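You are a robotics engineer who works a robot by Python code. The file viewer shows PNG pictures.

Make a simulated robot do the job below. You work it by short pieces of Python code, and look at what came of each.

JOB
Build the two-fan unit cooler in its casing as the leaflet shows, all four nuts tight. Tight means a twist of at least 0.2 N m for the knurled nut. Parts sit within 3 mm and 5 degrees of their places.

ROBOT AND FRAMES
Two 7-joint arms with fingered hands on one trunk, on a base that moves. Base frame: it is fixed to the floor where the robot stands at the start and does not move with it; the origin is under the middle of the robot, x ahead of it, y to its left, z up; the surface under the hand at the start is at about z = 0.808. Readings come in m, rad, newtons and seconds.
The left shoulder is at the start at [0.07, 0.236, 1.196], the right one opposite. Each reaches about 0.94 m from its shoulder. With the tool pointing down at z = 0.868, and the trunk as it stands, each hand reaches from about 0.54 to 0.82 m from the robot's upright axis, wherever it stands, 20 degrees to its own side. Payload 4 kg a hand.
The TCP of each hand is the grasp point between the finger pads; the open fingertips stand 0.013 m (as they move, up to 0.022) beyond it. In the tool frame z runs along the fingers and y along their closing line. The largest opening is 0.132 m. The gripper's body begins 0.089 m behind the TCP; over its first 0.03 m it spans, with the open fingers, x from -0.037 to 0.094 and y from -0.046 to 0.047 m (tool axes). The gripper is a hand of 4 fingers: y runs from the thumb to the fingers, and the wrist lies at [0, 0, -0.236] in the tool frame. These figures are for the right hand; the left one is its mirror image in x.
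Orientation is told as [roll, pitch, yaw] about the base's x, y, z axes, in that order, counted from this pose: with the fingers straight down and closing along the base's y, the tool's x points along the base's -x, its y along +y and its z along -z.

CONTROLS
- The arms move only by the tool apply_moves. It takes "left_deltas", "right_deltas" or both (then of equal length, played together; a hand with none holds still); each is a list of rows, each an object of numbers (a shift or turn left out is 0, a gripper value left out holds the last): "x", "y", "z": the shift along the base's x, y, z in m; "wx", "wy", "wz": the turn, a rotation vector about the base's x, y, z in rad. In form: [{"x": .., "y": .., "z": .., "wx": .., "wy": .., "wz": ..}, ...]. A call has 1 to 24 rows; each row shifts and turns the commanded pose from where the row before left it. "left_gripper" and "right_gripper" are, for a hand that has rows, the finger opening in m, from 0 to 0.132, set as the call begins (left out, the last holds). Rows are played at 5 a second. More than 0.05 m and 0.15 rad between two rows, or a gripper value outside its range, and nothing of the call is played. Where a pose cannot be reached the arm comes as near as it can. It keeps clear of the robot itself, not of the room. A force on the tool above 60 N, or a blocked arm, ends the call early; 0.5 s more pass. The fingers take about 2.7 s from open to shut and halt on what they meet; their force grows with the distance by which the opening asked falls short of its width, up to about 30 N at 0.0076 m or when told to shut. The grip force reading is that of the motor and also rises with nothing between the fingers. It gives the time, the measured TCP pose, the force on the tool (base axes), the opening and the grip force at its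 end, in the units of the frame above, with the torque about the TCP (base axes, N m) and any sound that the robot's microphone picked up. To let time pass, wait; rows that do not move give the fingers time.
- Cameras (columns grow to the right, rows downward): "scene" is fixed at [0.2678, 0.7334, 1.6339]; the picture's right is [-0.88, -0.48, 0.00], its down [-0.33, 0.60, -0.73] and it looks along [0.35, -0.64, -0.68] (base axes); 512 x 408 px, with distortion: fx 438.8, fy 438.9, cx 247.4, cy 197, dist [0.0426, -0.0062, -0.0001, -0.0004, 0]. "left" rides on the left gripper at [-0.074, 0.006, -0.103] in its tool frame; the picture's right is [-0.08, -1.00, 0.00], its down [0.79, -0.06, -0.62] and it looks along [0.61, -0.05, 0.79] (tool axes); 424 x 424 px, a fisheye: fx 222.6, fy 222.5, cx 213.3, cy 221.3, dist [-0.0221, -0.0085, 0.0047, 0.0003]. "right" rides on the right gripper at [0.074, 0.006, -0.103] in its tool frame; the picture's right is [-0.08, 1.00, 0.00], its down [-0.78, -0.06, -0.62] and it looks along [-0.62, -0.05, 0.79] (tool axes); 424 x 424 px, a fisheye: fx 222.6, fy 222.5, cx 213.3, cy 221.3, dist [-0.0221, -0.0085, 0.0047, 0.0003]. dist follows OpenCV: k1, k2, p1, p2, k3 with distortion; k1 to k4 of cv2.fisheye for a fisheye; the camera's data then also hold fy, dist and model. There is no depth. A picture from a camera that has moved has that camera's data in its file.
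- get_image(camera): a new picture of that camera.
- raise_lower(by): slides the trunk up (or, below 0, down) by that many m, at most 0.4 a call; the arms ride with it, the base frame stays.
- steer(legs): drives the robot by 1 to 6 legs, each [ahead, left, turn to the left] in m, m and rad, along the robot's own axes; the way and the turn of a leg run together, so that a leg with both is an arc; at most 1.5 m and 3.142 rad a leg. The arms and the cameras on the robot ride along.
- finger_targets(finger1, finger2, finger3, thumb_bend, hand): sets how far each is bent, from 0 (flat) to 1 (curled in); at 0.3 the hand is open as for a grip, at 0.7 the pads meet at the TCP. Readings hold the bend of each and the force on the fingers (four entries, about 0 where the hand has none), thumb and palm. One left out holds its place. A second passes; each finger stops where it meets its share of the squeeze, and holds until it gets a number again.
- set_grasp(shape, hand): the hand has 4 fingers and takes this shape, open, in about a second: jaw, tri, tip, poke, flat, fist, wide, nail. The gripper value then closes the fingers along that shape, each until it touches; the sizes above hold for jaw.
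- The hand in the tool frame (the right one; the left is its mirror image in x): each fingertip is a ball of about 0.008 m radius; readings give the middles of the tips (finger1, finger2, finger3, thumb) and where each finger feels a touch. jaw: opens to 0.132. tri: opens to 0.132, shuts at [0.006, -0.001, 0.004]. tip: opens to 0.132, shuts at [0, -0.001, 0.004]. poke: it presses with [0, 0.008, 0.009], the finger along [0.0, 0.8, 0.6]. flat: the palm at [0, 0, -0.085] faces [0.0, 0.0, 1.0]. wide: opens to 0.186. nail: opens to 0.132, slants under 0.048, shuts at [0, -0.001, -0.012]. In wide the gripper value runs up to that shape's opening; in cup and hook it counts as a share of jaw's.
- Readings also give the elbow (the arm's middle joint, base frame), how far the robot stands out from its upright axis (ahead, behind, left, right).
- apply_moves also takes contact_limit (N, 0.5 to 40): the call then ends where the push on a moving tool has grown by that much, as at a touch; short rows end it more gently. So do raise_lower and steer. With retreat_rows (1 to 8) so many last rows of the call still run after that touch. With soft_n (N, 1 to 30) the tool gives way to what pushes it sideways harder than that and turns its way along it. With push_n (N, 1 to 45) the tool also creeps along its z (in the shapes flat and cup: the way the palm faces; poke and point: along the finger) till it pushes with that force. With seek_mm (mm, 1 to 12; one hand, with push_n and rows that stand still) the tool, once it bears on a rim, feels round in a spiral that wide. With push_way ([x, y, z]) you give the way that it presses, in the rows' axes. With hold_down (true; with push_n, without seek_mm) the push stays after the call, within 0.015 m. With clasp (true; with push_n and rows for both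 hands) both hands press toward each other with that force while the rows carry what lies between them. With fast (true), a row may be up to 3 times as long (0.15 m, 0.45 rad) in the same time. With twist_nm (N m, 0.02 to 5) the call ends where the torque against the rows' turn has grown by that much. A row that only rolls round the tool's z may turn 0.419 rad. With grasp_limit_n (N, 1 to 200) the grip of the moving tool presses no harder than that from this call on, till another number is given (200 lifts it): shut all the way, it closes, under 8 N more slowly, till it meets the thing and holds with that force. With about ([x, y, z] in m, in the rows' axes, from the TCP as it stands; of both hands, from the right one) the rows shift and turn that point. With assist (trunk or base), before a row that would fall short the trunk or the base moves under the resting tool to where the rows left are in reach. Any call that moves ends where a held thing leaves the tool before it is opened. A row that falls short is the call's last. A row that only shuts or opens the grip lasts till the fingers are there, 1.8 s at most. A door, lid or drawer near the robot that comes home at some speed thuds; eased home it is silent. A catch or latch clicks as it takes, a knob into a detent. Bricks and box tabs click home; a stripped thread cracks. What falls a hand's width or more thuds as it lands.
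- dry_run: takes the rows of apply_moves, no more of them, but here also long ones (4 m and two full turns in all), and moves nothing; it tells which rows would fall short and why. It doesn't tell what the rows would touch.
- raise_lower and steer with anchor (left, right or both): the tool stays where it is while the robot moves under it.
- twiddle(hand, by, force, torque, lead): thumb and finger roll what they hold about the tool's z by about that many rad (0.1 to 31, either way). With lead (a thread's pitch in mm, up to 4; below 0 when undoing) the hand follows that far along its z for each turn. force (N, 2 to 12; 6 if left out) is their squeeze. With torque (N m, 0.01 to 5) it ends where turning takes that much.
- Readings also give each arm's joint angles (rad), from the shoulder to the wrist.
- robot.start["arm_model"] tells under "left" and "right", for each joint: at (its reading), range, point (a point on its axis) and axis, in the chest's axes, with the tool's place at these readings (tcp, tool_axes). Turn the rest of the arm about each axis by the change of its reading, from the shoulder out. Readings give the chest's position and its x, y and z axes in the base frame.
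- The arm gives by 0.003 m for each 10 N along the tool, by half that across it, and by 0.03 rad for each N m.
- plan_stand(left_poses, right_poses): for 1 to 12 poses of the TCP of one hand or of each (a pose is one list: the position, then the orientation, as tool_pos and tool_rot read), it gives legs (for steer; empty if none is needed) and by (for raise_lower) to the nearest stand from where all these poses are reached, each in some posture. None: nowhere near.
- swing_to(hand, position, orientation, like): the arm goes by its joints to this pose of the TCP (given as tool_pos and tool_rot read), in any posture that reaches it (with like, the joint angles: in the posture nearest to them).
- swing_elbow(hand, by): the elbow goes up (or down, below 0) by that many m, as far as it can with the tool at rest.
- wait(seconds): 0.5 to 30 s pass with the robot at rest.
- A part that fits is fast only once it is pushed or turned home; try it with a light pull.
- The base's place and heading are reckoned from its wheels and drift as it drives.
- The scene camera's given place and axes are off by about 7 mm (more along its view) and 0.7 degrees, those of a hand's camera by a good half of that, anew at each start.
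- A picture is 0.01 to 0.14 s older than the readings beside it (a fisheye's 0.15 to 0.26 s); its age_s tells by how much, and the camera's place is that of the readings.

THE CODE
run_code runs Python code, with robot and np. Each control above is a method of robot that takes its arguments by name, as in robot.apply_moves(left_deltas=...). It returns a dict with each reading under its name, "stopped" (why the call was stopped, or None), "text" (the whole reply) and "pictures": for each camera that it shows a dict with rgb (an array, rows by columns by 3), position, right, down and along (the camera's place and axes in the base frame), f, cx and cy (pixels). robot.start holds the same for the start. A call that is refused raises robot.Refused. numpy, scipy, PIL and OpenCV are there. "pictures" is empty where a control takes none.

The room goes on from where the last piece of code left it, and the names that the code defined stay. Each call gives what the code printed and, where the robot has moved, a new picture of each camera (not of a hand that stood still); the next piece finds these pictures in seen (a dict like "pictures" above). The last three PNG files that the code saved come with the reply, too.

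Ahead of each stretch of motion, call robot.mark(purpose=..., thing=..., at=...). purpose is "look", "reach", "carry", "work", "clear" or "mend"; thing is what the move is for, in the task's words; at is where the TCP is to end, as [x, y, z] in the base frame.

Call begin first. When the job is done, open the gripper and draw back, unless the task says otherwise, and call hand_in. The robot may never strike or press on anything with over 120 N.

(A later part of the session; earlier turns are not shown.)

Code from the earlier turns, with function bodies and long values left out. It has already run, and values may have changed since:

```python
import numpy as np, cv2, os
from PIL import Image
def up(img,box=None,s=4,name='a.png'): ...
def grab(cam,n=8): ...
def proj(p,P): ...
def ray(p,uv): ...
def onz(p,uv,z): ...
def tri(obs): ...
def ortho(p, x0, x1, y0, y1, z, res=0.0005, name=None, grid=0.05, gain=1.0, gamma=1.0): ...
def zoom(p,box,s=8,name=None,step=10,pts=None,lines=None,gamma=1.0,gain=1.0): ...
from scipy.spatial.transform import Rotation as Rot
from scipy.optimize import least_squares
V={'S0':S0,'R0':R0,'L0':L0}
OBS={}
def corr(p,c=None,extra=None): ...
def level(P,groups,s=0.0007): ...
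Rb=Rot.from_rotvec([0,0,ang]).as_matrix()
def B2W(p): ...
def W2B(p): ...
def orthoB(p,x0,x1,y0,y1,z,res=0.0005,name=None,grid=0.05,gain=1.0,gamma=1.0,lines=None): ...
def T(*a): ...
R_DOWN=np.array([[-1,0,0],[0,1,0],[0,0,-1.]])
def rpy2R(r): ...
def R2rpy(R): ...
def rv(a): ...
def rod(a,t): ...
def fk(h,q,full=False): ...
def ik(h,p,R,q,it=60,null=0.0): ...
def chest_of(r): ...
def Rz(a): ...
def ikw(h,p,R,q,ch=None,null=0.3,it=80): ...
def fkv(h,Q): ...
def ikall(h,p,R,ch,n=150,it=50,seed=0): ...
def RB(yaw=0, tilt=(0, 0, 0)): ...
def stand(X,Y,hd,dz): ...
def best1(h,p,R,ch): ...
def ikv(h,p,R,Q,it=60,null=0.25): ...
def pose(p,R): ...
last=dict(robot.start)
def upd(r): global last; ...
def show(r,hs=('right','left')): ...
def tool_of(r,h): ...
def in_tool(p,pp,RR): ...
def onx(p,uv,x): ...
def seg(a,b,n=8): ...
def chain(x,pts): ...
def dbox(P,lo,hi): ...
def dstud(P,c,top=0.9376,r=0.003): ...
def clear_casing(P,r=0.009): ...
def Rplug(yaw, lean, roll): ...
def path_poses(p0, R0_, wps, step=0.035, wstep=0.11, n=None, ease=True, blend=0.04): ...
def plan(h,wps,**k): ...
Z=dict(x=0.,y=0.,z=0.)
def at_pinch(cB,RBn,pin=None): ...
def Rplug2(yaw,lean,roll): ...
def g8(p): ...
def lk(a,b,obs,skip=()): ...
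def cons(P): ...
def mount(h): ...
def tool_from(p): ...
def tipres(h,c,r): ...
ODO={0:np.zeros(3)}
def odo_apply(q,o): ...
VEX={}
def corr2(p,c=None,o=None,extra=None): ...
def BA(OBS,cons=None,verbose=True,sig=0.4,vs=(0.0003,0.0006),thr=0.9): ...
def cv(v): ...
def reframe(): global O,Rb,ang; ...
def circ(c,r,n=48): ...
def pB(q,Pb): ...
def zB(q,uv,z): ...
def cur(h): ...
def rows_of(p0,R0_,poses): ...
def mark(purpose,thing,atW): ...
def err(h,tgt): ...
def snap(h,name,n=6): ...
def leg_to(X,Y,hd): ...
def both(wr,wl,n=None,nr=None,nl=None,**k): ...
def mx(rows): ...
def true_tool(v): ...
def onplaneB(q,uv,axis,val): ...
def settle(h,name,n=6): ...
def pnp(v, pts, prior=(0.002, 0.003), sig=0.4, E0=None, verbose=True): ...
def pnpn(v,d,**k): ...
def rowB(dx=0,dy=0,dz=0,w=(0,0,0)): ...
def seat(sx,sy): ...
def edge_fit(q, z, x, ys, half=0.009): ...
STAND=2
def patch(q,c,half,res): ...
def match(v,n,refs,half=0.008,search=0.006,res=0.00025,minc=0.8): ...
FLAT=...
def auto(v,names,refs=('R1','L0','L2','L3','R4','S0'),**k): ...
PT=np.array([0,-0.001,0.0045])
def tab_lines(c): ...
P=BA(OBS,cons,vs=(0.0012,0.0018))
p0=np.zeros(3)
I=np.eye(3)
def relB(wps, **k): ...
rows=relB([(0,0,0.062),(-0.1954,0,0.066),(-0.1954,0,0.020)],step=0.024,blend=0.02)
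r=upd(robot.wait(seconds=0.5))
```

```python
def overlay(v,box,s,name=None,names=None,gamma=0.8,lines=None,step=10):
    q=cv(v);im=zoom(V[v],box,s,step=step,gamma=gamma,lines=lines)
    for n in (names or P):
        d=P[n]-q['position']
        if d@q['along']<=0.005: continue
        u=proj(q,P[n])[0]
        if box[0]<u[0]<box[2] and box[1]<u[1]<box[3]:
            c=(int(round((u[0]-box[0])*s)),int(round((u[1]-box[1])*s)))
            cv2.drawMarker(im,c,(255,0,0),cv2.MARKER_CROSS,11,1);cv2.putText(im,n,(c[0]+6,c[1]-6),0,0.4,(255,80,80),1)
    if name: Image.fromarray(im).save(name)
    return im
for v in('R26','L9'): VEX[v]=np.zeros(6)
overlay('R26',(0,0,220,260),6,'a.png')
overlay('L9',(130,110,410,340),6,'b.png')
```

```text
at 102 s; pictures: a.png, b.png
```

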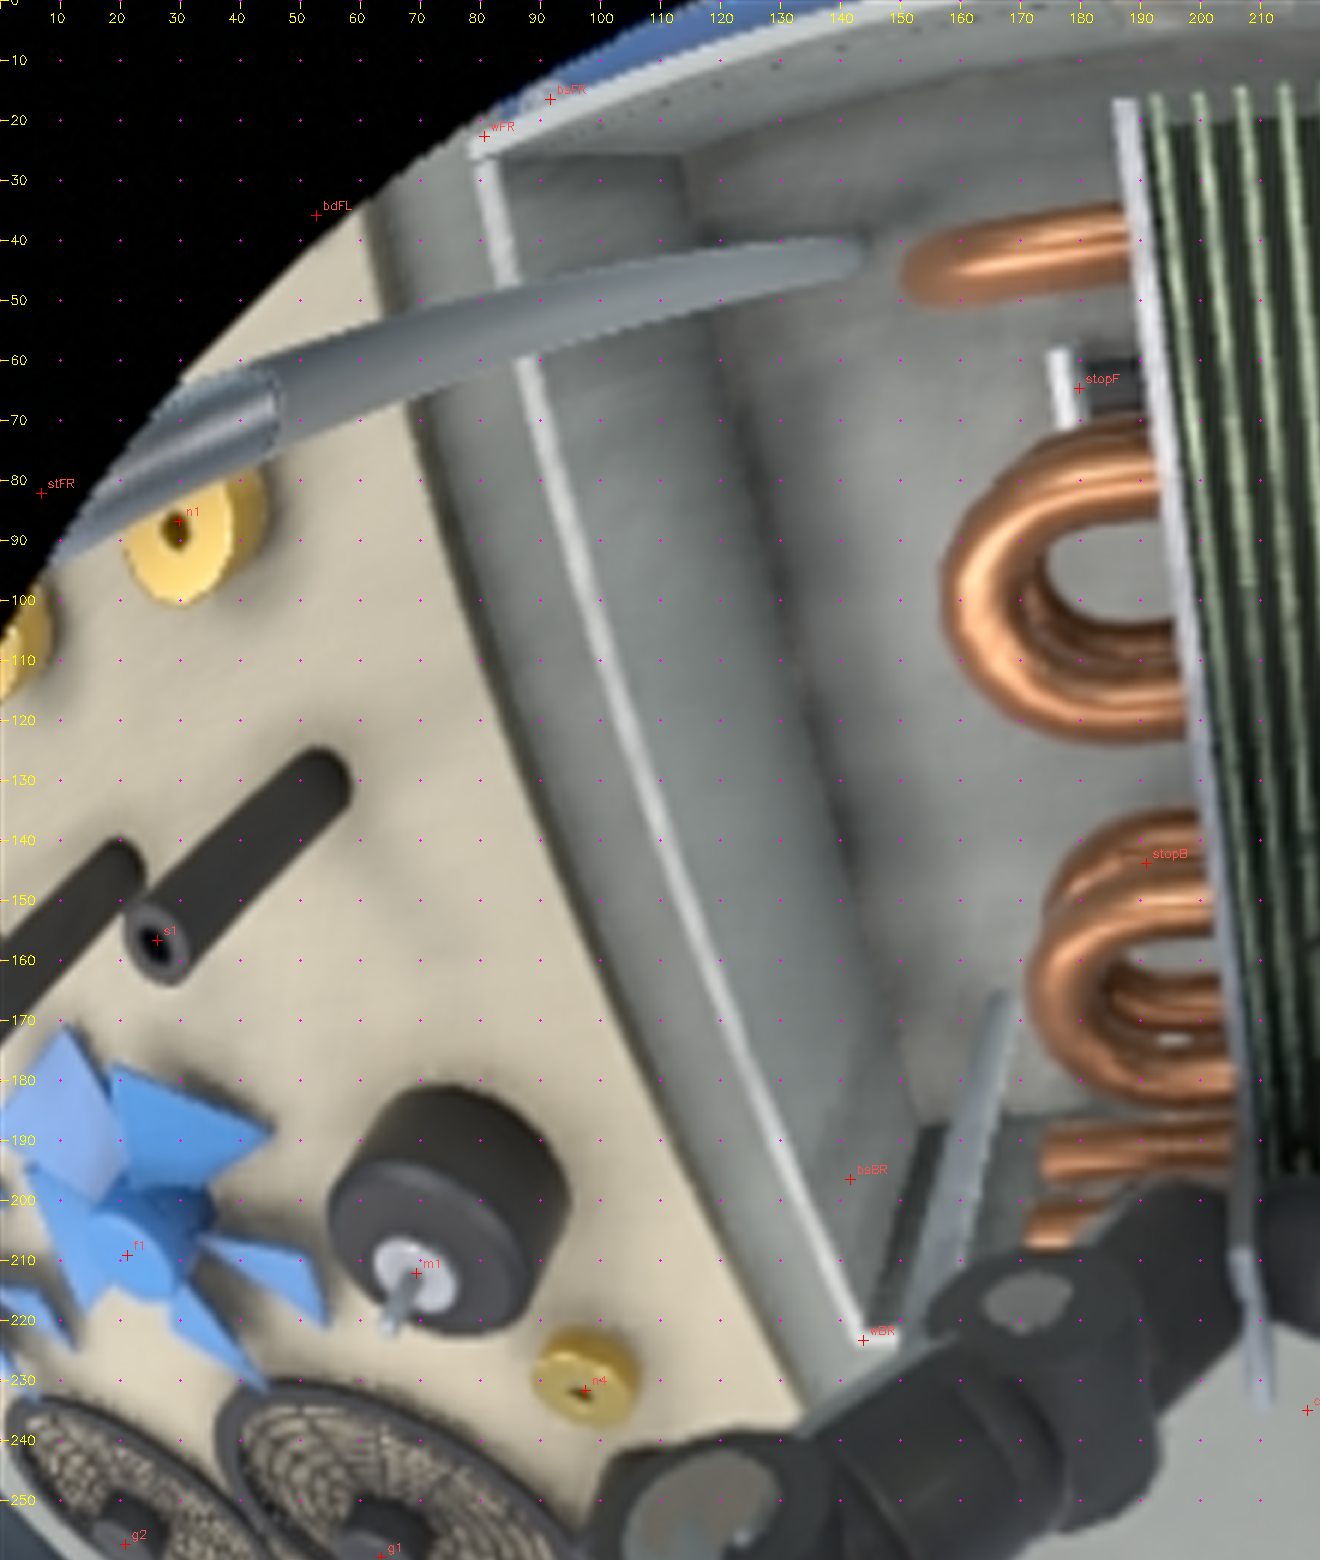

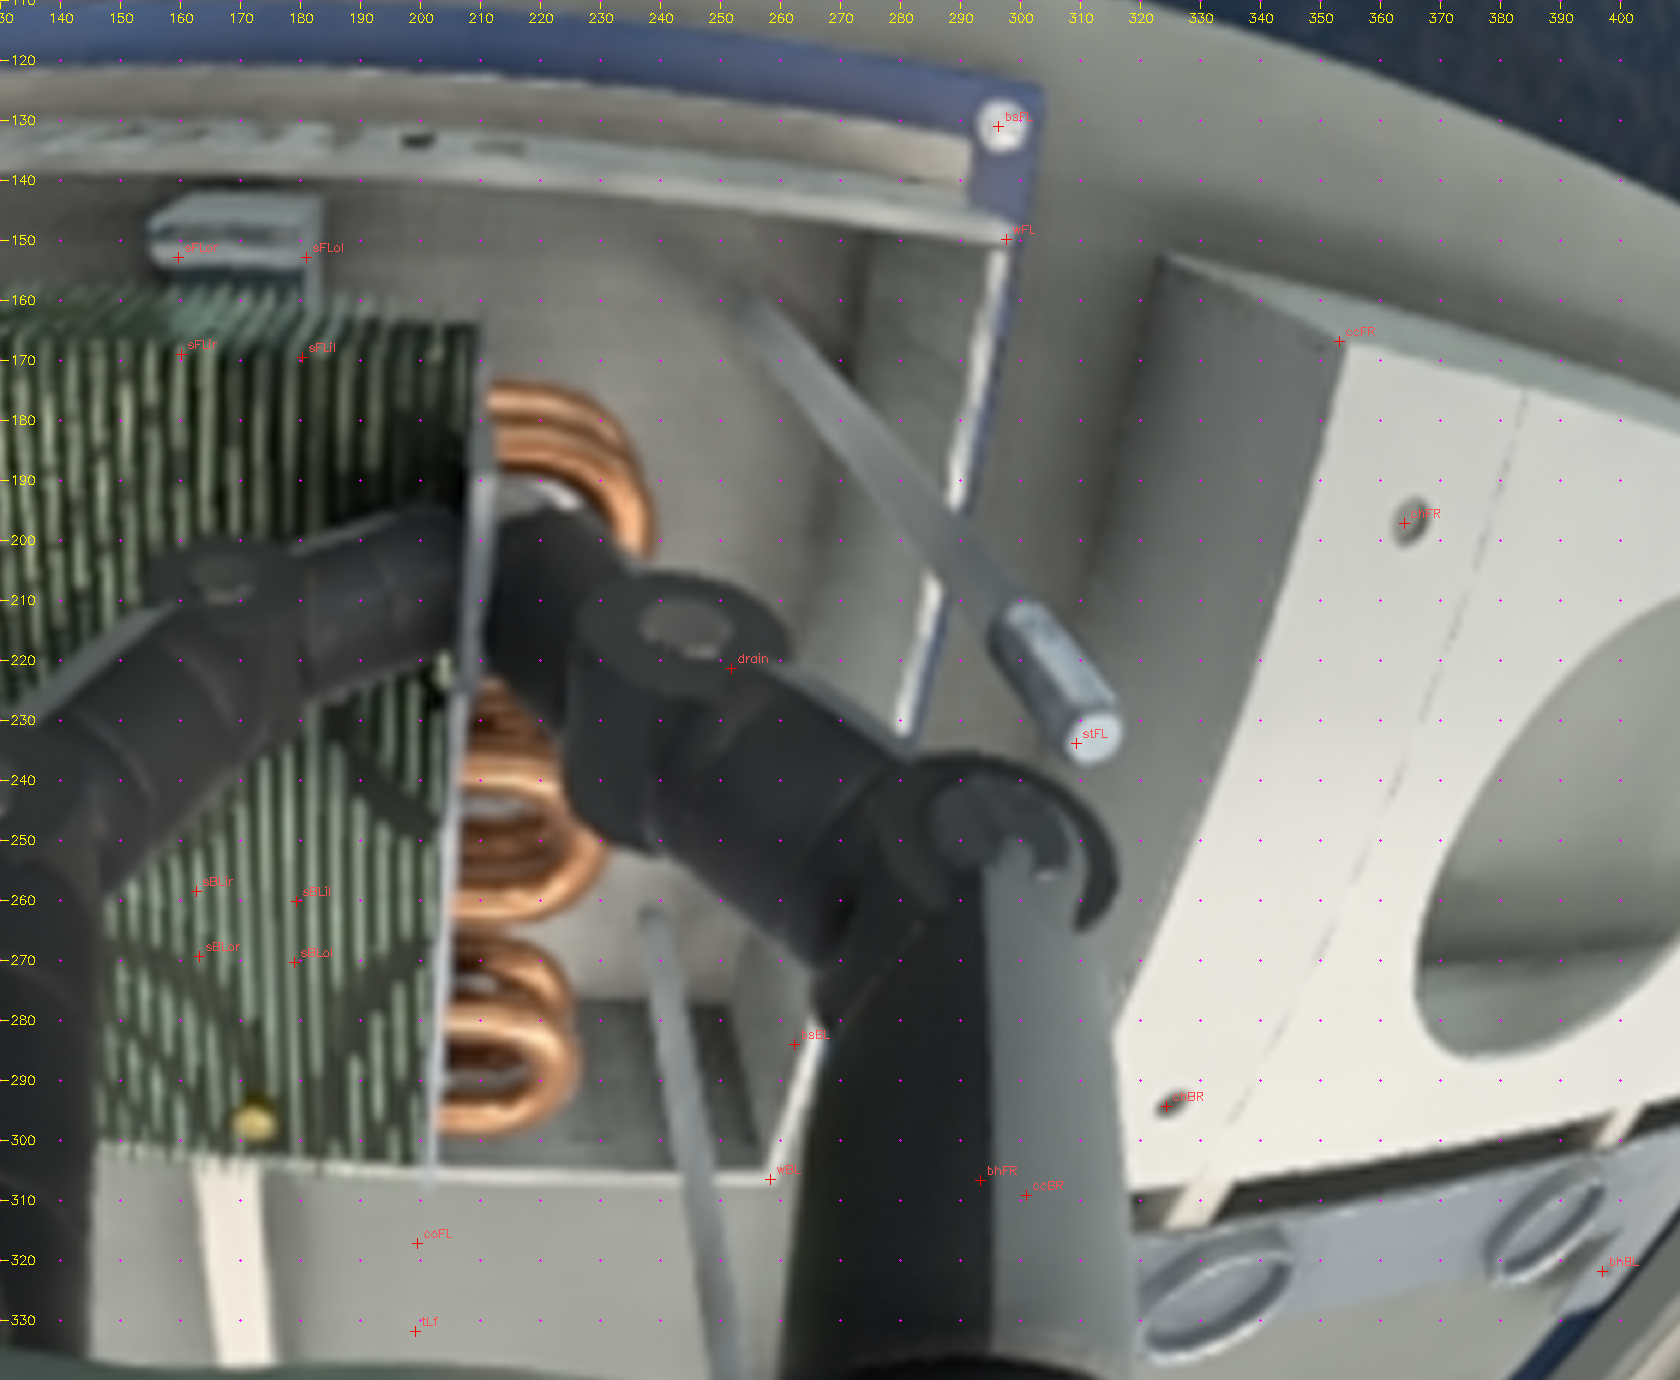

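```python
pnpn('R26',dict(n1=(29.4,88.3),s1=(26.0,157.4),m1=(68.5,212),n4=(97.3,232.5),wBR=(143.3,224.0),stopF=(177,64.7),bhBR=(411.4,248.9),wFR=(78.7,23.8)))
pnpn('L9',dict(bsFL=(297.2,131),wFL=(298.7,149.5),ccFR=(354.8,167.1),chFR=(365.3,197.1),stFL=(312.1,232.7),chBR=(325.3,294),wBL=(258.8,307.3),bdBL=(28.6,311)))
for v in('R26','L9'):
    p,R=true_tool(v);print(v,W2B(p),W2B(p+R@PT),np.degrees(Rot.from_matrix(Rb.T@R@R_DOWN.T).as_euler('xyz')).round(2))
for v in ('R22','L5','R21','L4'):
    print(v,{n:OBS[v][n] for n in OBS.get(v,{}) if n[0] in 'ctv' and not n.startswith('ch') and not n.startswith('cc')})
a=np.hstack([zoom(V['R26'],(175,5,225,55),10,step=5,gamma=0.8),zoom(V['R26'],(185,190,235,240),10,step=5,gamma=0.7),zoom(V['R22'],(180,10,230,60),10,step=5,gamma=0.8)])
b=np.hstack([zoom(V['L9'],(185,150,235,200),10,step=5,gamma=0.7),zoom(V['L9'],(160,275,210,325),10,step=5,gamma=0.7),zoom(V['L9'],(185,185,235,235),10,step=5,gamma=0.7)])
Image.fromarray(np.vstack([a,b])).save('a.png')
```

```text
R26 pnp [ 0.7  1.3  0.1  0.2  1.4 -2.2] sd [0.5 0.3 0.5 1.9 2.  1.3] res [[-0.3, -0.4], [-0.4, 0.0], [0.3, 0.5], [-0.3, -0.4], [-0.6, -0.4], [1.0, 0.5], [0.4, -0.3], [0.1, 0.3]]
L9 pnp [ 0.6 -1.2 -0.3  1.   3.3  0.5] sd [0.4 0.3 0.4 1.4 1.8 1.2] res [[0.1, -0.2], [0.4, 0.1], [-0.4, -0.4], [-0.2, -0.1], [-0.1, 0.3], [0.0, 0.5], [0.4, -0.4], [-0.2, -0.1]]
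R26 [ 0.0414 -0.1355  0.8948] [ 0.0422 -0.1365  0.8903] [ 0.   -9.79 -0.08]
L9 [-0.0455  0.1351  0.8976] [-0.0463  0.1361  0.8932] [   0.09  -10.49 -179.91]
R22 {'coFR': (194.6, 21.7), 'coBR': (212, 188.8), 'tRf': (209.5, 176), 'tRb': (211.3, 202)}
L5 {'coFL': (211.5, 155.3), 'coBL': (202, 281), 'valve': (176.2, 272), 'tLf': (211, 170.5), 'tLb': (208.5, 204)}
R21 {}
L4 {'valve': (86.6, 167.6), 'coFL': (88.2, 109.6)}
at 102 s; pictures: a.png
```

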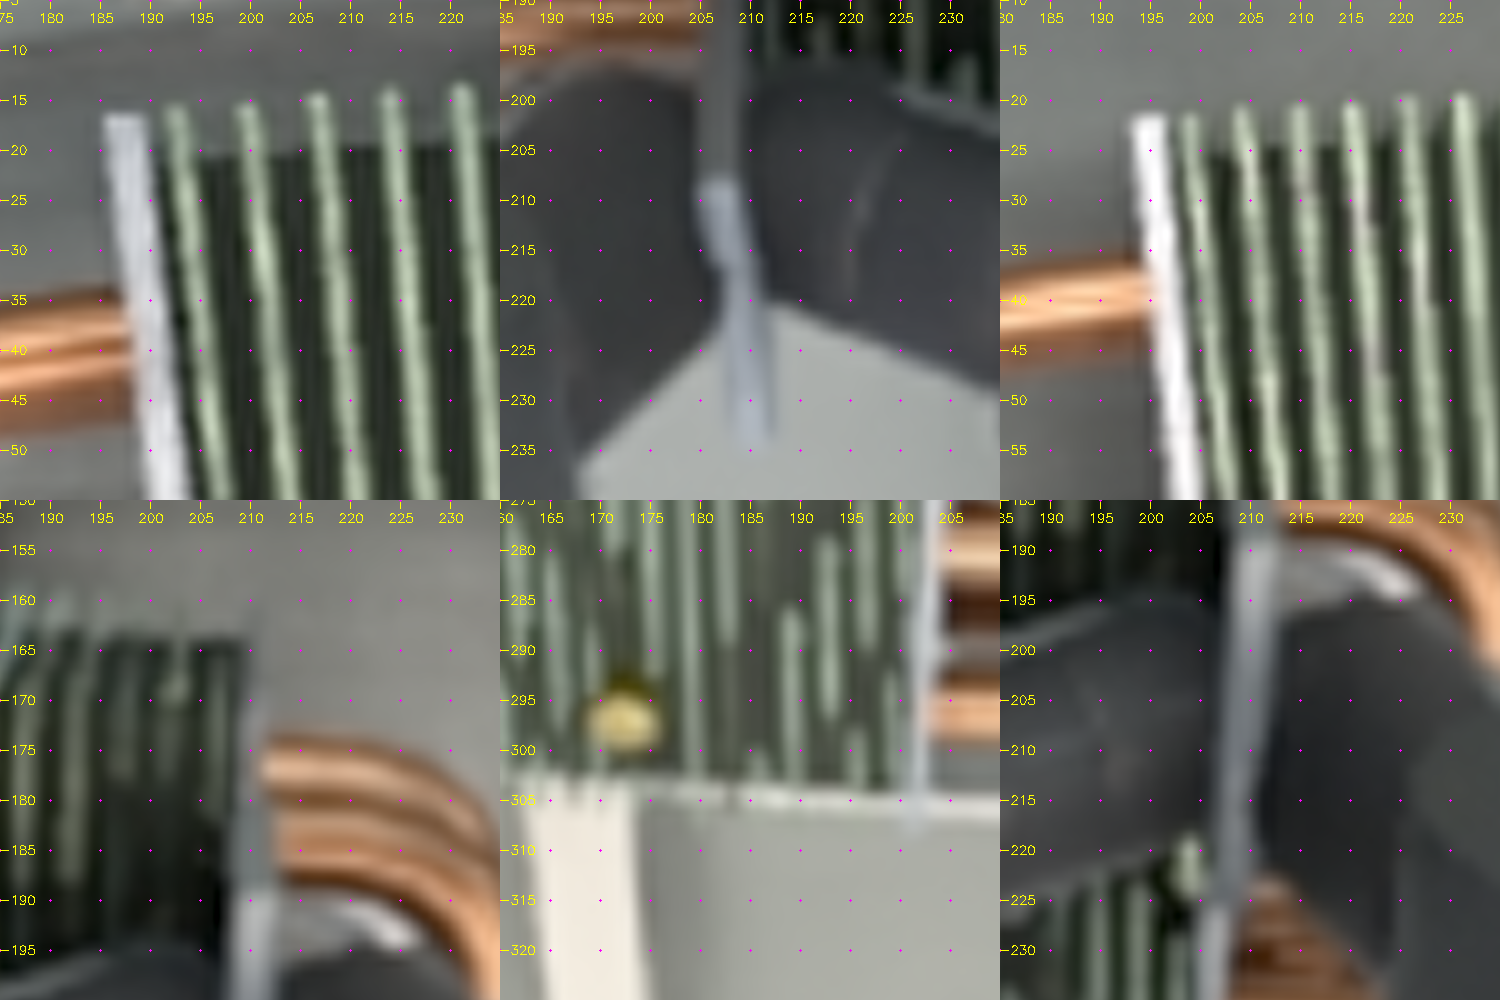

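```python
def fit_body(model,obs,x0,prior=None,sig=0.5,verbose=True):
    # model: name -> point in the body frame; obs: list of (view,name,uv); x: centre in B and rotvec
    x0=np.asarray(x0,float);prior=np.array([0.01]*3+[0.05]*3) if prior is None else np.asarray(prior)
    qs_={v:cv(v) for v in {o[0] for o in obs}}
    def res(x):
        R=rv(x[3:]);return np.array([pB(qs_[v],(x[:3]+R@np.asarray(model[n]))[None])[0]-uv for v,n,uv in obs])
    s=least_squares(lambda x:np.concatenate([res(x).ravel()/sig,(x-x0)/prior]),x0,x_scale=0.001,loss='soft_l1',f_scale=2)
    sd=np.sqrt(np.diag(np.linalg.inv(s.jac.T@s.jac)))
    if verbose: print('pos',s.x[:3].round(4),'deg',np.degrees(s.x[3:]).round(2),'sd mm',(sd[:3]*1000).round(1),'deg',np.degrees(sd[3:]).round(2),'\n res',res(s.x).round(1).tolist())
    return s.x
c0=np.array([0.1952,0,0.8415])
CM={n:W2B(P[n])-c0 for n in('coFR','coFL','coBL','coBR','tRf','tRb','tLf','tLb','valve')}
x=fit_body(CM,[('R26','coFR',(187.3,16.5)),('R26','tRf',(206.8,207.7)),('R26','tRb',(210.2,235)),('L9','coFL',(210.3,170.5)),('L9','coBL',(201.3,308)),('L9','valve',(172.3,297.5)),('L9','tLf',(210.2,189)),('L9','tLb',(207.8,225.5))],[0,0,0.88,0,0,0])
R_=rv(x[3:])
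for sx in(1,-1):
    for sy in(1,-1): print(sx,sy,(x[:3]+R_@np.array([sx*0.065,sy*0.1,-0.029])).round(4))
```

```text
pos [-0.0008 -0.0009  0.8787] deg [-0.15 -1.6  -0.11] sd mm [0.3 0.1 0.5] deg [0.18 0.41 0.12] 
 res [[0.3, 0.2], [0.4, 0.1], [-0.4, -0.0], [0.2, -0.7], [-1.0, -0.3], [-0.3, 0.1], [0.3, -0.2], [-0.2, 0.7]]
1 1 [0.0652 0.0989 0.8513]
1 -1 [ 0.0648 -0.1011  0.8518]
-1 1 [-0.0647  0.0991  0.8477]
-1 -1 [-0.0651 -0.1008  0.8482]
at 102 s; pictures: none, as the robot has not moved
```

```python
mark('carry','coil',B2W(np.array([0.0414,-0.1345,0.869])))
rows=[rowB(0,0.001,-0.005),rowB(0,0,-0.005),rowB(0,0,-0.005),rowB(0,0,-0.004),rowB(0,0,-0.003),rowB(0,0,-0.002),rowB(0,0,-0.002),rowB(0,0,-0.001)]
r=upd(robot.apply_moves(right_deltas=rows,left_deltas=rows,contact_limit=5));show(r)
r=upd(robot.wait(seconds=0.5));show(r)
snap('right','R27');snap('left','L10')
for v,vv in(('R27','R26'),('L10','L9')): VEX[v]=VEX[vv].copy()
overlay('R27',(0,0,240,260),5,'a.png')
overlay('L10',(130,110,410,340),5,'b.png')
```

```text
t 104.6 stopped: None
  right B [ 0.0415 -0.1341  0.8685] rpyB [-0.12 -9.87  0.01] F [-0.6, -1.6, -2.6] T [0.08, -0.05, 0.05] open 0.0003 gf 29.8
     q [1.693, 0.681, -2.086, 2.068, -1.117, -0.295, 1.438] bend [0.24, 0.72, 0.26, 0.69] ff [0.8, 25.9, 0.2, 0.1, 27.4, 0.0]
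  left B [-0.0436  0.1367  0.8687] rpyB [  -0.02  -10.18 -179.97] F [0.6, 1.8, -1.5] T [-0.18, 0.01, 0.03] open 0.0008 gf 30.7
     q [1.7, 0.346, -2.077, 1.885, -1.124, 0.15, 1.396] bend [0.26, 0.72, 0.25, 0.7] ff [0.0, 25.8, 1.8, 0.0, 27.1, 0.1]
  | left_touch: [-, [-0.0002, 0.0009, 0.0043], [0.0238, 0.0793, 0.01], [-0.0002, -0.0025, 0.0016]] | right_touch: [[0.0242, 0.0798, 0.0099], [0.0, 0.0001, 0.0034], -, [0.0003, -0.0017, 0.002]] | left joints allow a turn about the tool's z of: [4.538, -1.571] | right joints allow a turn about the tool's z of: [1.571, -4.538]
t 105.1 stopped: None
  right B [ 0.0416 -0.1341  0.8686] rpyB [-0.11 -9.89  0.  ] F [-1.0, -2.6, -1.8] T [0.09, -0.04, 0.0] open 0.0002 gf 29.7
     q [1.693, 0.681, -2.086, 2.068, -1.117, -0.295, 1.438] bend [0.24, 0.72, 0.26, 0.69] ff [0.9, 25.7, 0.0, 0.1, 27.9, 0.0]
  left B [-0.0434  0.1366  0.8689] rpyB [   0.03  -10.15 -179.97] F [1.6, 2.5, -1.5] T [-0.18, 0.06, -0.01] open 0.0008 gf 30.1
     q [1.7, 0.347, -2.077, 1.887, -1.124, 0.15, 1.396] bend [0.26, 0.72, 0.25, 0.7] ff [0.0, 25.4, 1.7, 0.0, 27.7, 0.1]
  | left_mean force: [0.34, 2.47, -1.89] | left_touch: [-, [-0.0001, 0.0001, 0.0037], [0.0238, 0.0801, 0.0101], [0.0002, -0.002, 0.0015]] | right_mean force: [-0.33, -1.84, -2.29] | right_touch: [[0.0241, 0.0791, 0.0097], [-0.0004, 0.0006, 0.0039], -, [0.0002, -0.0022, 0.0023]]
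at 105 s; pictures: scene, right, left, a.png, b.png
```

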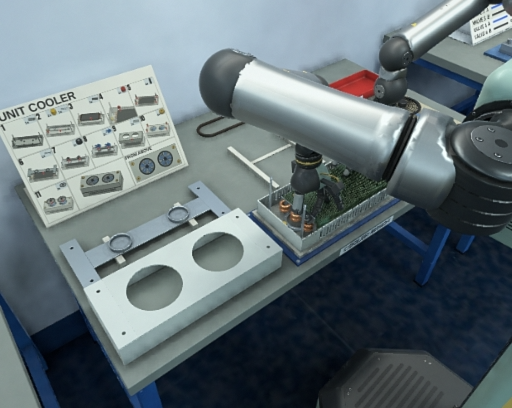

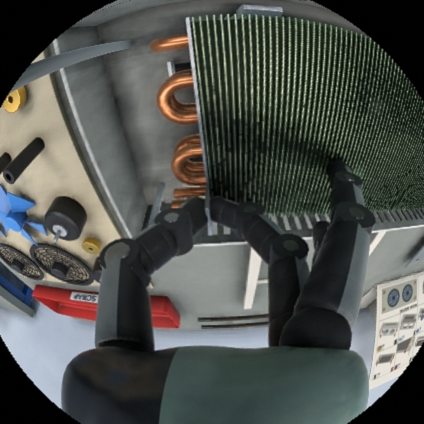

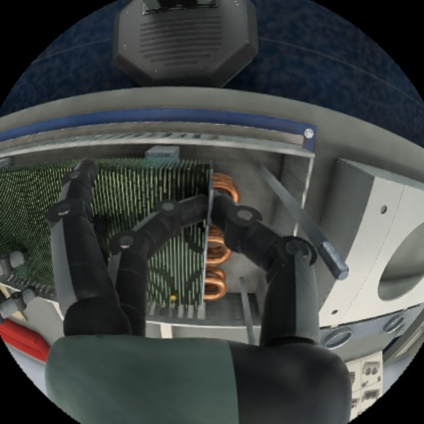

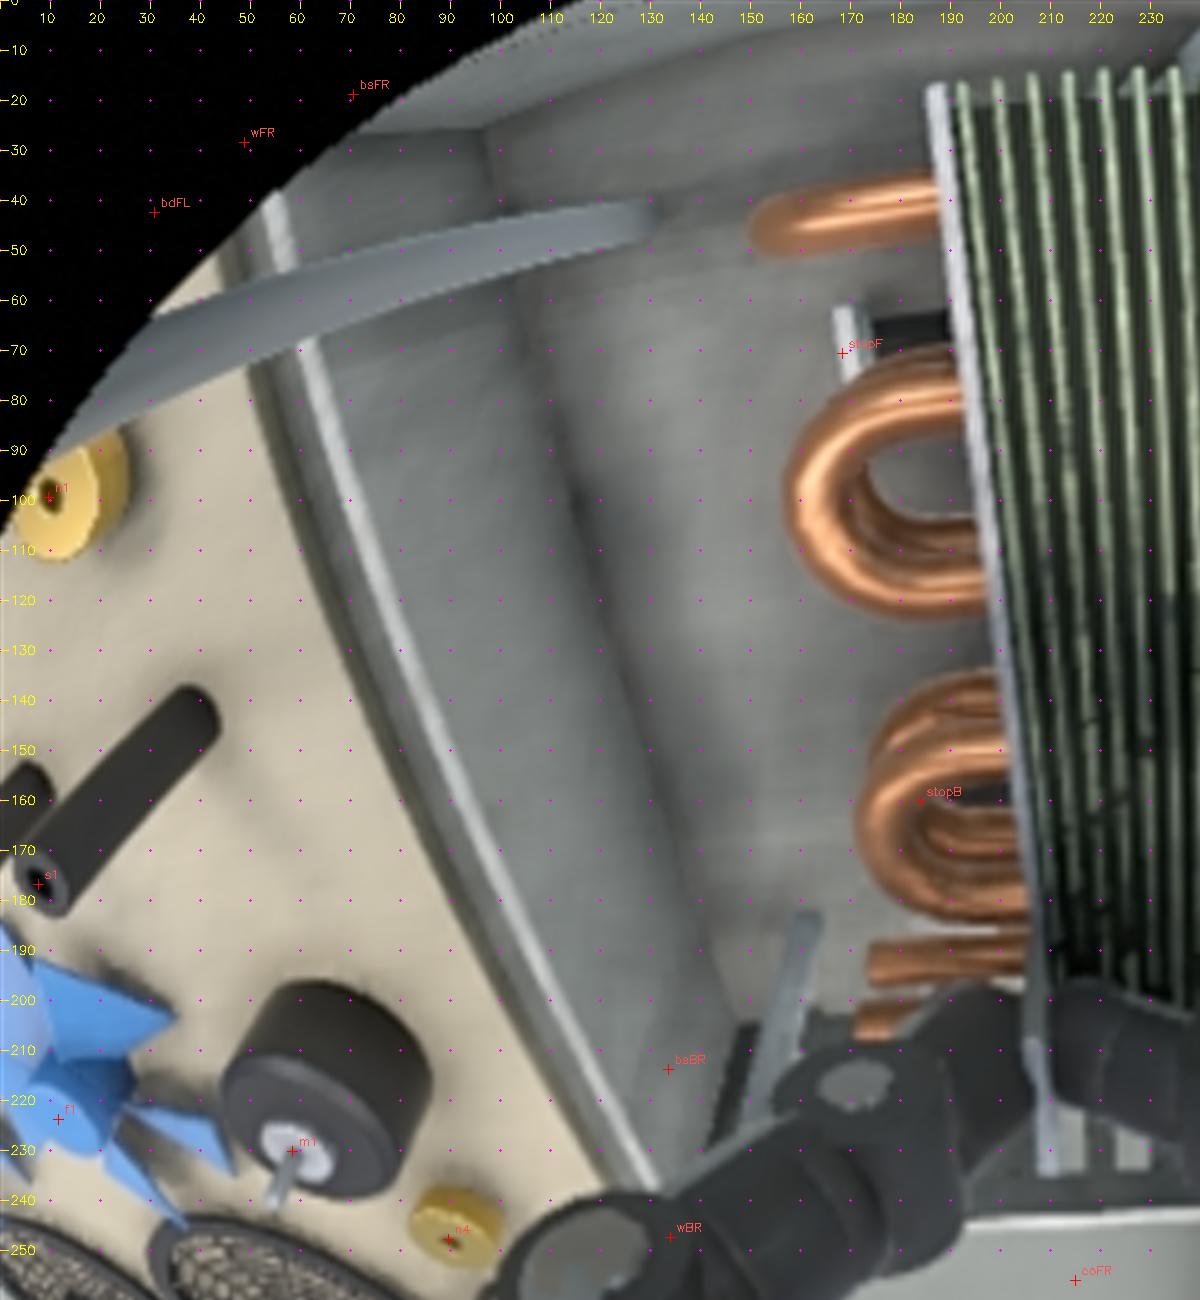

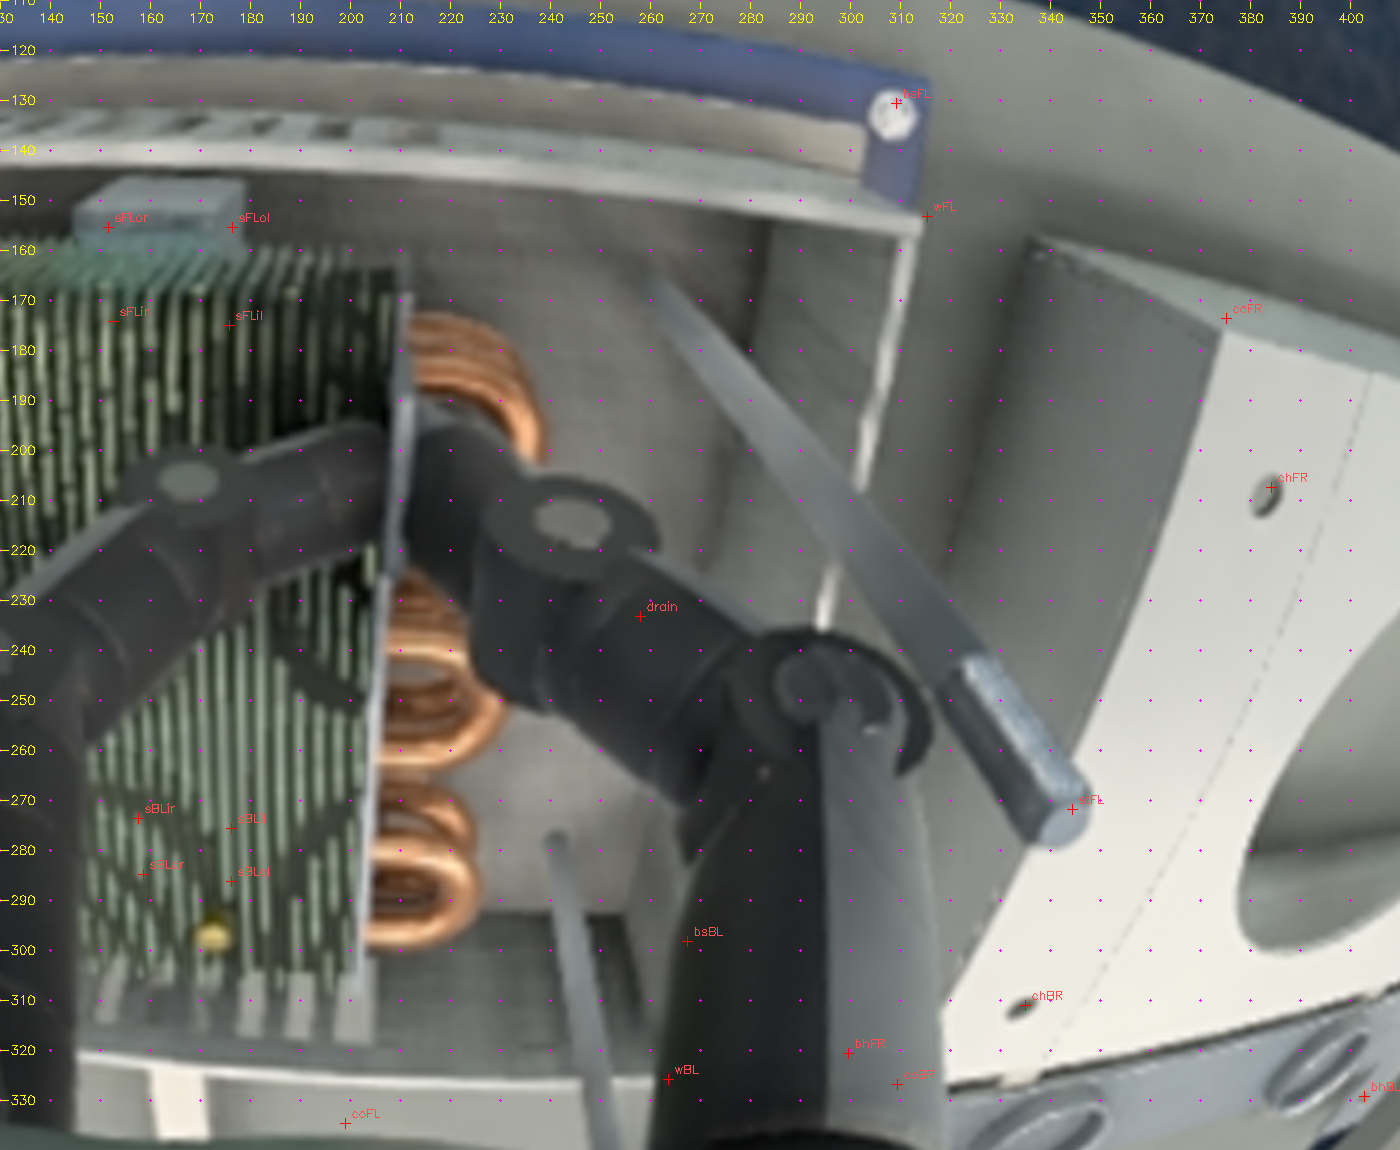

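```python
pnpn('R27',dict(n1=(10,99),s1=(7.8,176),m1=(59.3,230.2),n4=(90.3,248),stopF=(169.5,70.3)))
pnpn('L10',dict(bsFL=(308.6,132.8),wFL=(314.2,155.5),ccFR=(374.7,176),chFR=(383.2,209.2),stFL=(343,275),chBR=(334.2,311.8)))
x=fit_body(CM,[('R27','coFR',(187.3,16.5)),('R27','tRf',(206.8,207.7)),('R27','tRb',(210.0,235)),('L10','coFL',(210.8,169.5)),('L10','coBL',(201.6,308)),('L10','valve',(172.6,297.5)),('L10','tLf',(210.4,189)),('L10','tLb',(208,225.5))],[0,0,0.852,0,0,0])
```

```text
R27 pnp [ 0.4  0.6  0.1  0.3  1.  -2.1] sd [0.5 0.4 0.6 2.7 2.4 1.7] res [[0.0, -0.1], [0.3, 0.5], [-0.4, -0.1], [-0.2, -0.2], [0.1, -0.1]]
L10 pnp [-1.  -1.  -0.1  3.3  3.2  1.7] sd [0.4 0.3 0.3 1.8 1.9 1.9] res [[0.1, -0.3], [0.7, 0.2], [-0.3, -0.3], [0.1, -0.1], [-0.3, 0.1], [-0.0, 0.0]]
pos [-0.0003  0.0004  0.8514] deg [-0.57 -1.49 -0.13] sd mm [0.3 0.2 0.5] deg [0.18 0.43 0.12] 
 res [[-0.9, 0.7], [-0.3, 0.1], [-0.8, -0.2], [0.9, -0.3], [-0.7, -0.3], [0.1, 0.4], [1.7, -0.5], [1.1, 0.6]]
at 105 s; pictures: none, as the robot has not moved
```

```python
rows=[rowB(0,0,-0.0015)]*5
r=upd(robot.apply_moves(right_deltas=rows,left_deltas=rows,contact_limit=4));show(r)
r=upd(robot.wait(seconds=0.5));show(r)
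snap('right','R28');snap('left','L11')
for v,vv in(('R28','R27'),('L11','L10')): VEX[v]=VEX[vv].copy()
overlay('R28',(0,0,240,260),5,'a.png')
overlay('L11',(130,110,410,340),5,'b.png')
```

```text
t 106.5 stopped: stopped in row 4 (right hand): the force on the tool changed by as much as was asked; the commanded pose now lies on the row's line, as far along as the tool got
  right B [ 0.0411 -0.1348  0.8662] rpyB [-0.1 -9.9  0. ] F [0.3, -1.4, -1.3] T [0.14, -0.05, -0.01] open 0.0002 gf 29.7
     q [1.686, 0.682, -2.084, 2.068, -1.115, -0.3, 1.435] bend [0.24, 0.72, 0.26, 0.69] ff [1.0, 26.1, 0.0, 0.0, 28.5, 0.1]
  left B [-0.0432  0.1353  0.867 ] rpyB [   0.13  -10.09 -179.94] F [1.5, 2.2, -1.4] T [-0.16, 0.01, 0.03] open 0.0008 gf 30.0
     q [1.696, 0.347, -2.077, 1.885, -1.122, 0.145, 1.396] bend [0.26, 0.72, 0.25, 0.7] ff [0.0, 25.5, 1.5, 0.1, 27.9, 0.0]
  | left_touch: [-, [0.0001, -0.0002, 0.004], [0.0238, 0.0803, 0.0093], [0.0003, -0.0025, 0.0021]] | right_touch: [[0.0237, 0.08, 0.0099], [0.0006, 0.0003, 0.0047], -, [-0.0005, -0.002, 0.0025]] | left joints allow a turn about the tool's z of: [4.538, -1.571] | right joints allow a turn about the tool's z of: [1.571, -4.538] | stopped in row 4 (right hand): the force on the tool changed by as much as was asked; the commanded pose now lies on the row's line, as far along as the tool got
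t 107.0 stopped: None
  right B [ 0.041  -0.1349  0.8662] rpyB [-0.09 -9.9  -0.02] F [0.7, -2.4, -0.6] T [0.09, -0.05, 0.01] open 0.0002 gf 30.2
     q [1.686, 0.682, -2.084, 2.068, -1.115, -0.3, 1.436] bend [0.24, 0.72, 0.26, 0.69] ff [0.9, 26.3, 0.0, 0.0, 28.4, 0.0]
  left B [-0.0432  0.1353  0.8669] rpyB [   0.12  -10.1  -179.96] F [1.4, 1.8, -1.1] T [-0.15, 0.03, 0.02] open 0.0008 gf 30.0
     q [1.696, 0.346, -2.077, 1.885, -1.122, 0.145, 1.396] bend [0.26, 0.72, 0.25, 0.7] ff [0.1, 25.5, 1.6, 0.1, 27.9, 0.0]
  | left_mean force: [1.11, 1.71, -0.48] | left_touch: [-, [0.0003, -0.0005, 0.0042], [0.0241, 0.0796, 0.0103], [-0.0004, -0.0016, 0.0016]] | right_mean force: [0.72, -2.64, -0.87] | right_touch: [[0.0244, 0.0803, 0.01], [0.0004, -0.0011, 0.0041], -, [0.0001, -0.0021, 0.0013]]
at 107 s; pictures: scene, a.png, b.png
```

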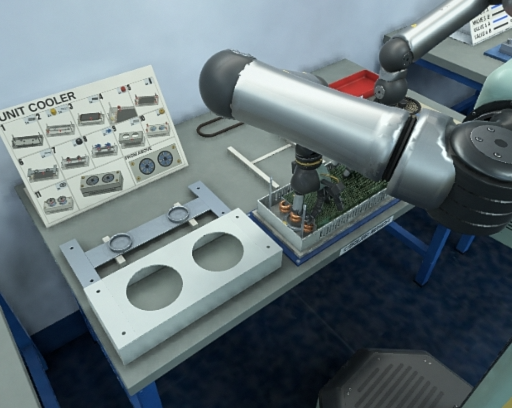

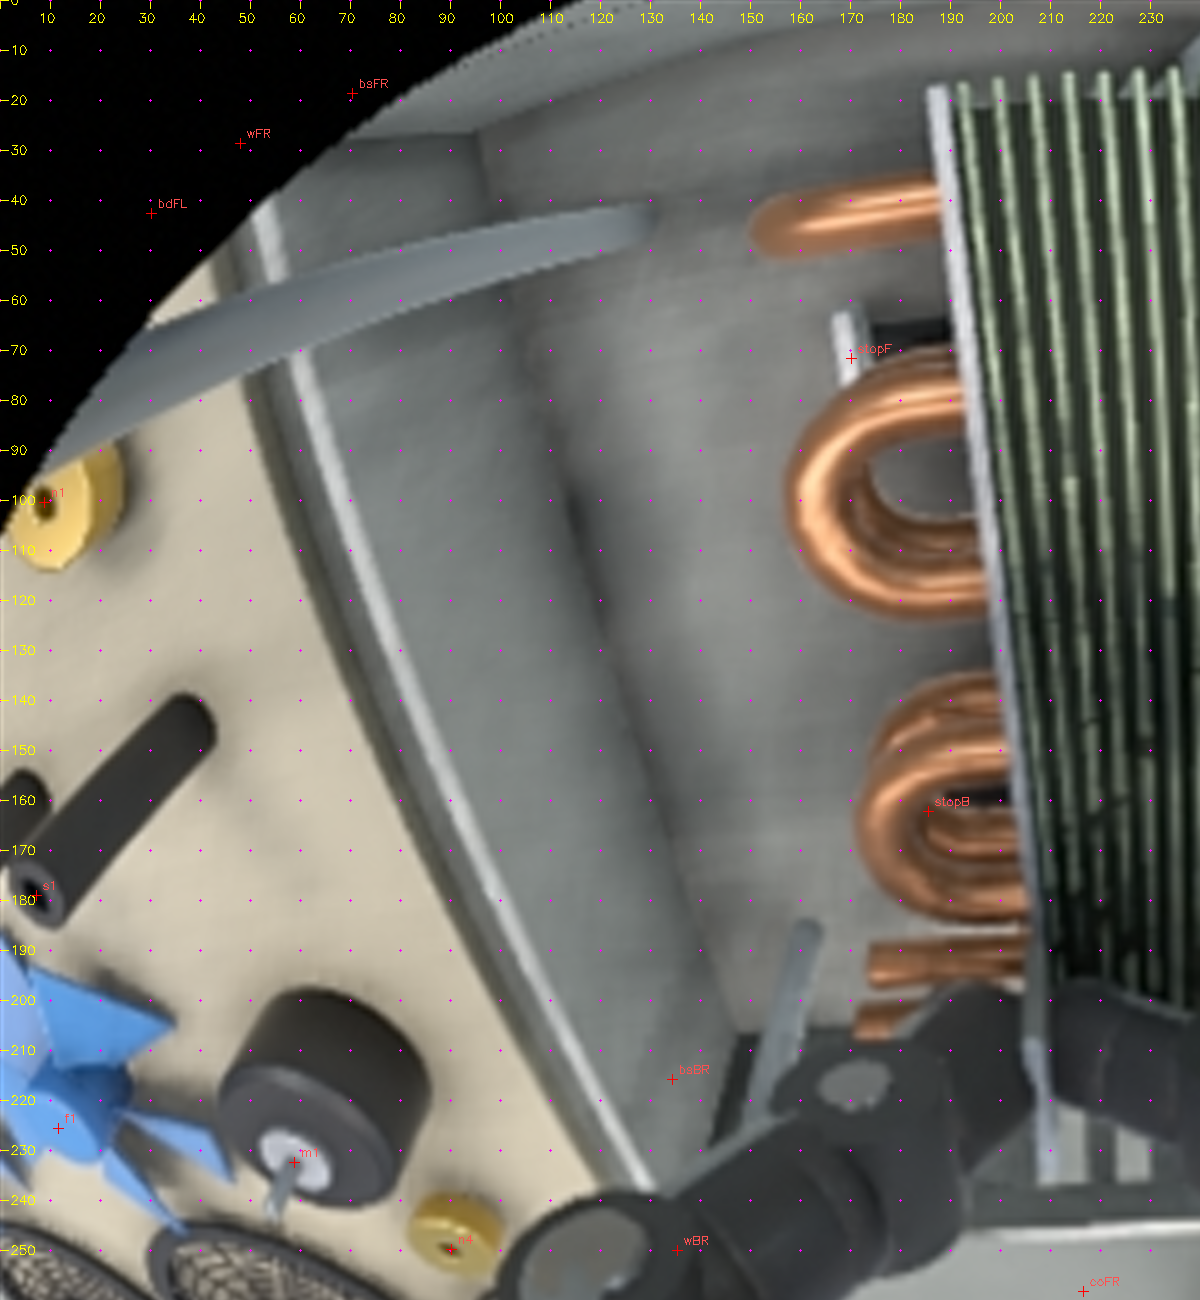

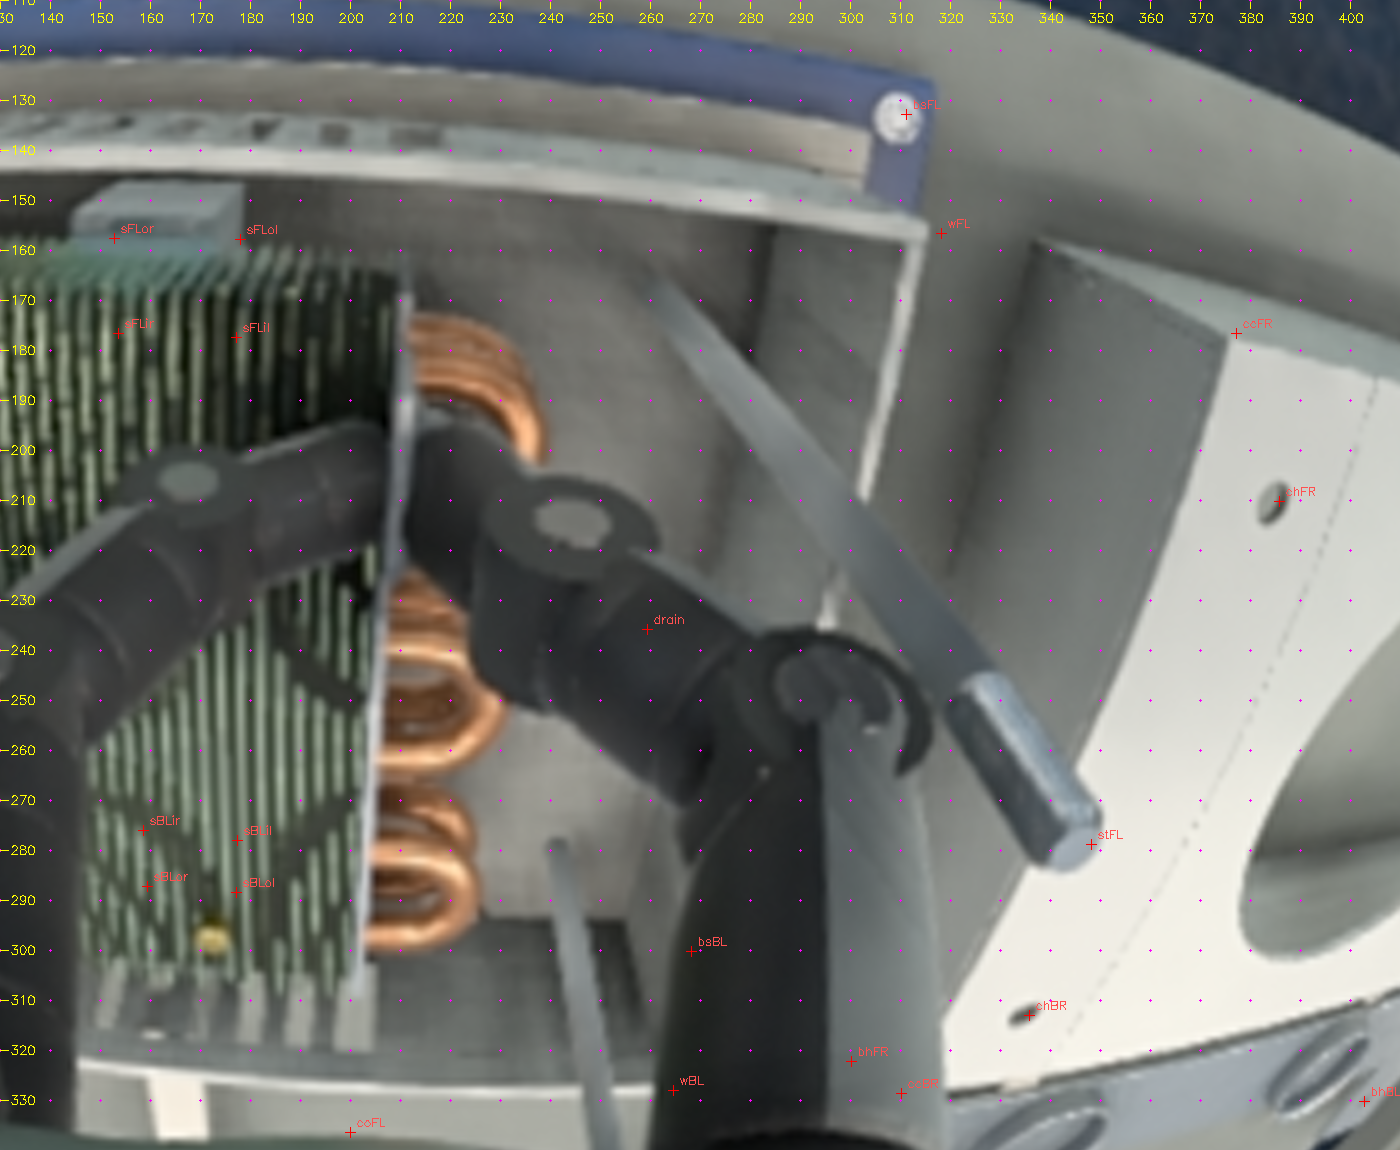

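```python
capB=W2B(P['red']);print(capB)
RcapB=Rb.T@RB(120)
hovR=at_pinch([capB[0],capB[1],0.868],RcapB,PT)
parkL=(B2W(np.array([0.11,0.35,0.975])),RB(90))
pr,Rr=cur('right');pl,Rl=cur('left')
wr=[(pr+Rb@np.array([-0.004,0,0.03]),Rr),(B2W(np.array([0.03,-0.14,0.972])),Rr),(B2W(np.array([0.005,-0.27,0.975])),RB(35,(0,-4,0))),(B2W(np.array([-0.02,-0.50,0.915])),RB(112)),hovR]
wl=[(pl+Rb@np.array([0.004,0,0.03]),Rl),(B2W(np.array([-0.03,0.14,0.975])),Rl),(B2W(np.array([0.01,0.22,0.985])),RB(160,(0,-5,0))),parkL]
a=path_poses(pr,Rr,wr,n=22,step=0.035,wstep=0.14,blend=0.02);b=path_poses(pl,Rl,wl,n=20,step=0.035,wstep=0.14,blend=0.02);b+=[b[-1]]*2
ra=[rowB(0,0,-0.001),Z]+rows_of(pr,Rr,a);rb=[rowB(0,0,-0.001),Z]+rows_of(pl,Rl,b)
print(mx(ra),mx(rb))
for (p,R),(p2,R2) in zip(a,b): print(W2B(p).round(3),np.degrees(Rot.from_matrix(Rb.T@R@R_DOWN.T).as_euler('xyz')).round(0),W2B(p2).round(3),np.degrees(Rot.from_matrix(Rb.T@R2@R_DOWN.T).as_euler('xyz')).round(0))
print(robot.dry_run(right_deltas=ra,left_deltas=rb)['text'])
```

```text
[-0.0228 -0.5341  0.826 ]
(24, np.float64(0.0313), np.float64(0.125)) (24, np.float64(0.0278), np.float64(0.111))
[ 0.039 -0.135  0.885] [ -0. -10.  -0.] [-0.041  0.135  0.883] [   0.  -10. -180.]
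[ 0.035 -0.136  0.916] [ -0. -10.  -0.] [-0.038  0.136  0.911] [   0.  -10. -180.]
[ 0.032 -0.138  0.947] [ -0. -10.  -0.] [-0.034  0.138  0.939] [   0.  -10. -180.]
[ 0.029 -0.147  0.969] [ -0. -10.   1.] [-0.031  0.141  0.965] [   0.  -10. -180.]
[ 0.024 -0.171  0.973] [-1. -8.  9.] [-0.023  0.154  0.977] [  0.  -8. 177.]
[ 0.019 -0.198  0.973] [-2. -7. 16.] [-0.013  0.174  0.979] [ -0.  -4. 171.]
[ 0.014 -0.224  0.974] [-2. -6. 23.] [-0.003  0.195  0.982] [ -1.   0. 166.]
[ 0.009 -0.25   0.975] [-2. -4. 30.] [0.007 0.214 0.984] [ -1.   4. 161.]
[ 0.005 -0.275  0.973] [-2. -3. 37.] [0.017 0.229 0.984] [ -2.   4. 155.]
[ 0.002 -0.297  0.968] [-2. -3. 44.] [0.026 0.241 0.983] [ -2.   4. 149.]
[-0.    -0.318  0.962] [-2. -2. 51.] [0.035 0.253 0.982] [ -2.   3. 142.]
[-0.003 -0.34   0.957] [-2. -2. 58.] [0.044 0.264 0.982] [ -2.   3. 136.]
[-0.005 -0.361  0.951] [-2. -2. 65.] [0.053 0.276 0.981] [ -2.   2. 130.]
[-0.007 -0.382  0.946] [-2. -1. 73.] [0.062 0.288 0.98 ] [ -2.   2. 123.]
[-0.01  -0.404  0.94 ] [-2. -1. 80.] [0.071 0.3   0.979] [ -1.   2. 117.]
[-0.012 -0.425  0.935] [-1. -1. 87.] [0.08  0.312 0.978] [ -1.   1. 111.]
[-0.014 -0.447  0.929] [-1. -0. 94.] [0.09  0.323 0.977] [ -1.   1. 104.]
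[-0.017 -0.468  0.923] [ -1.  -0. 101.] [0.099 0.335 0.976] [-0.  0. 98.]
[-0.019 -0.489  0.918] [ -0.  -0. 108.] [0.106 0.345 0.975] [-0.  0. 93.]
[-0.021 -0.51   0.903] [  0.   0. 114.] [0.11  0.35  0.975] [ 0.  0. 90.]
[-0.023 -0.526  0.883] [  0.   0. 118.] [0.11  0.35  0.975] [ 0.  0. 90.]
[-0.024 -0.535  0.872] [  0.   0. 120.] [0.11  0.35  0.975] [ 0.  0. 90.]
every row is in reach
left fingertips at the last pose, as now bent (base frame): [[0.665, 0.182, 0.97], [0.722, 0.131, 0.97], [0.644, 0.141, 0.971], [0.734, 0.126, 0.972]]
right fingertips at the last pose, as now bent (base frame): [[0.165, -0.654, 0.87], [0.238, -0.624, 0.869], [0.163, -0.608, 0.87], [0.252, -0.622, 0.87]]
at 107 s; pictures: scene
```

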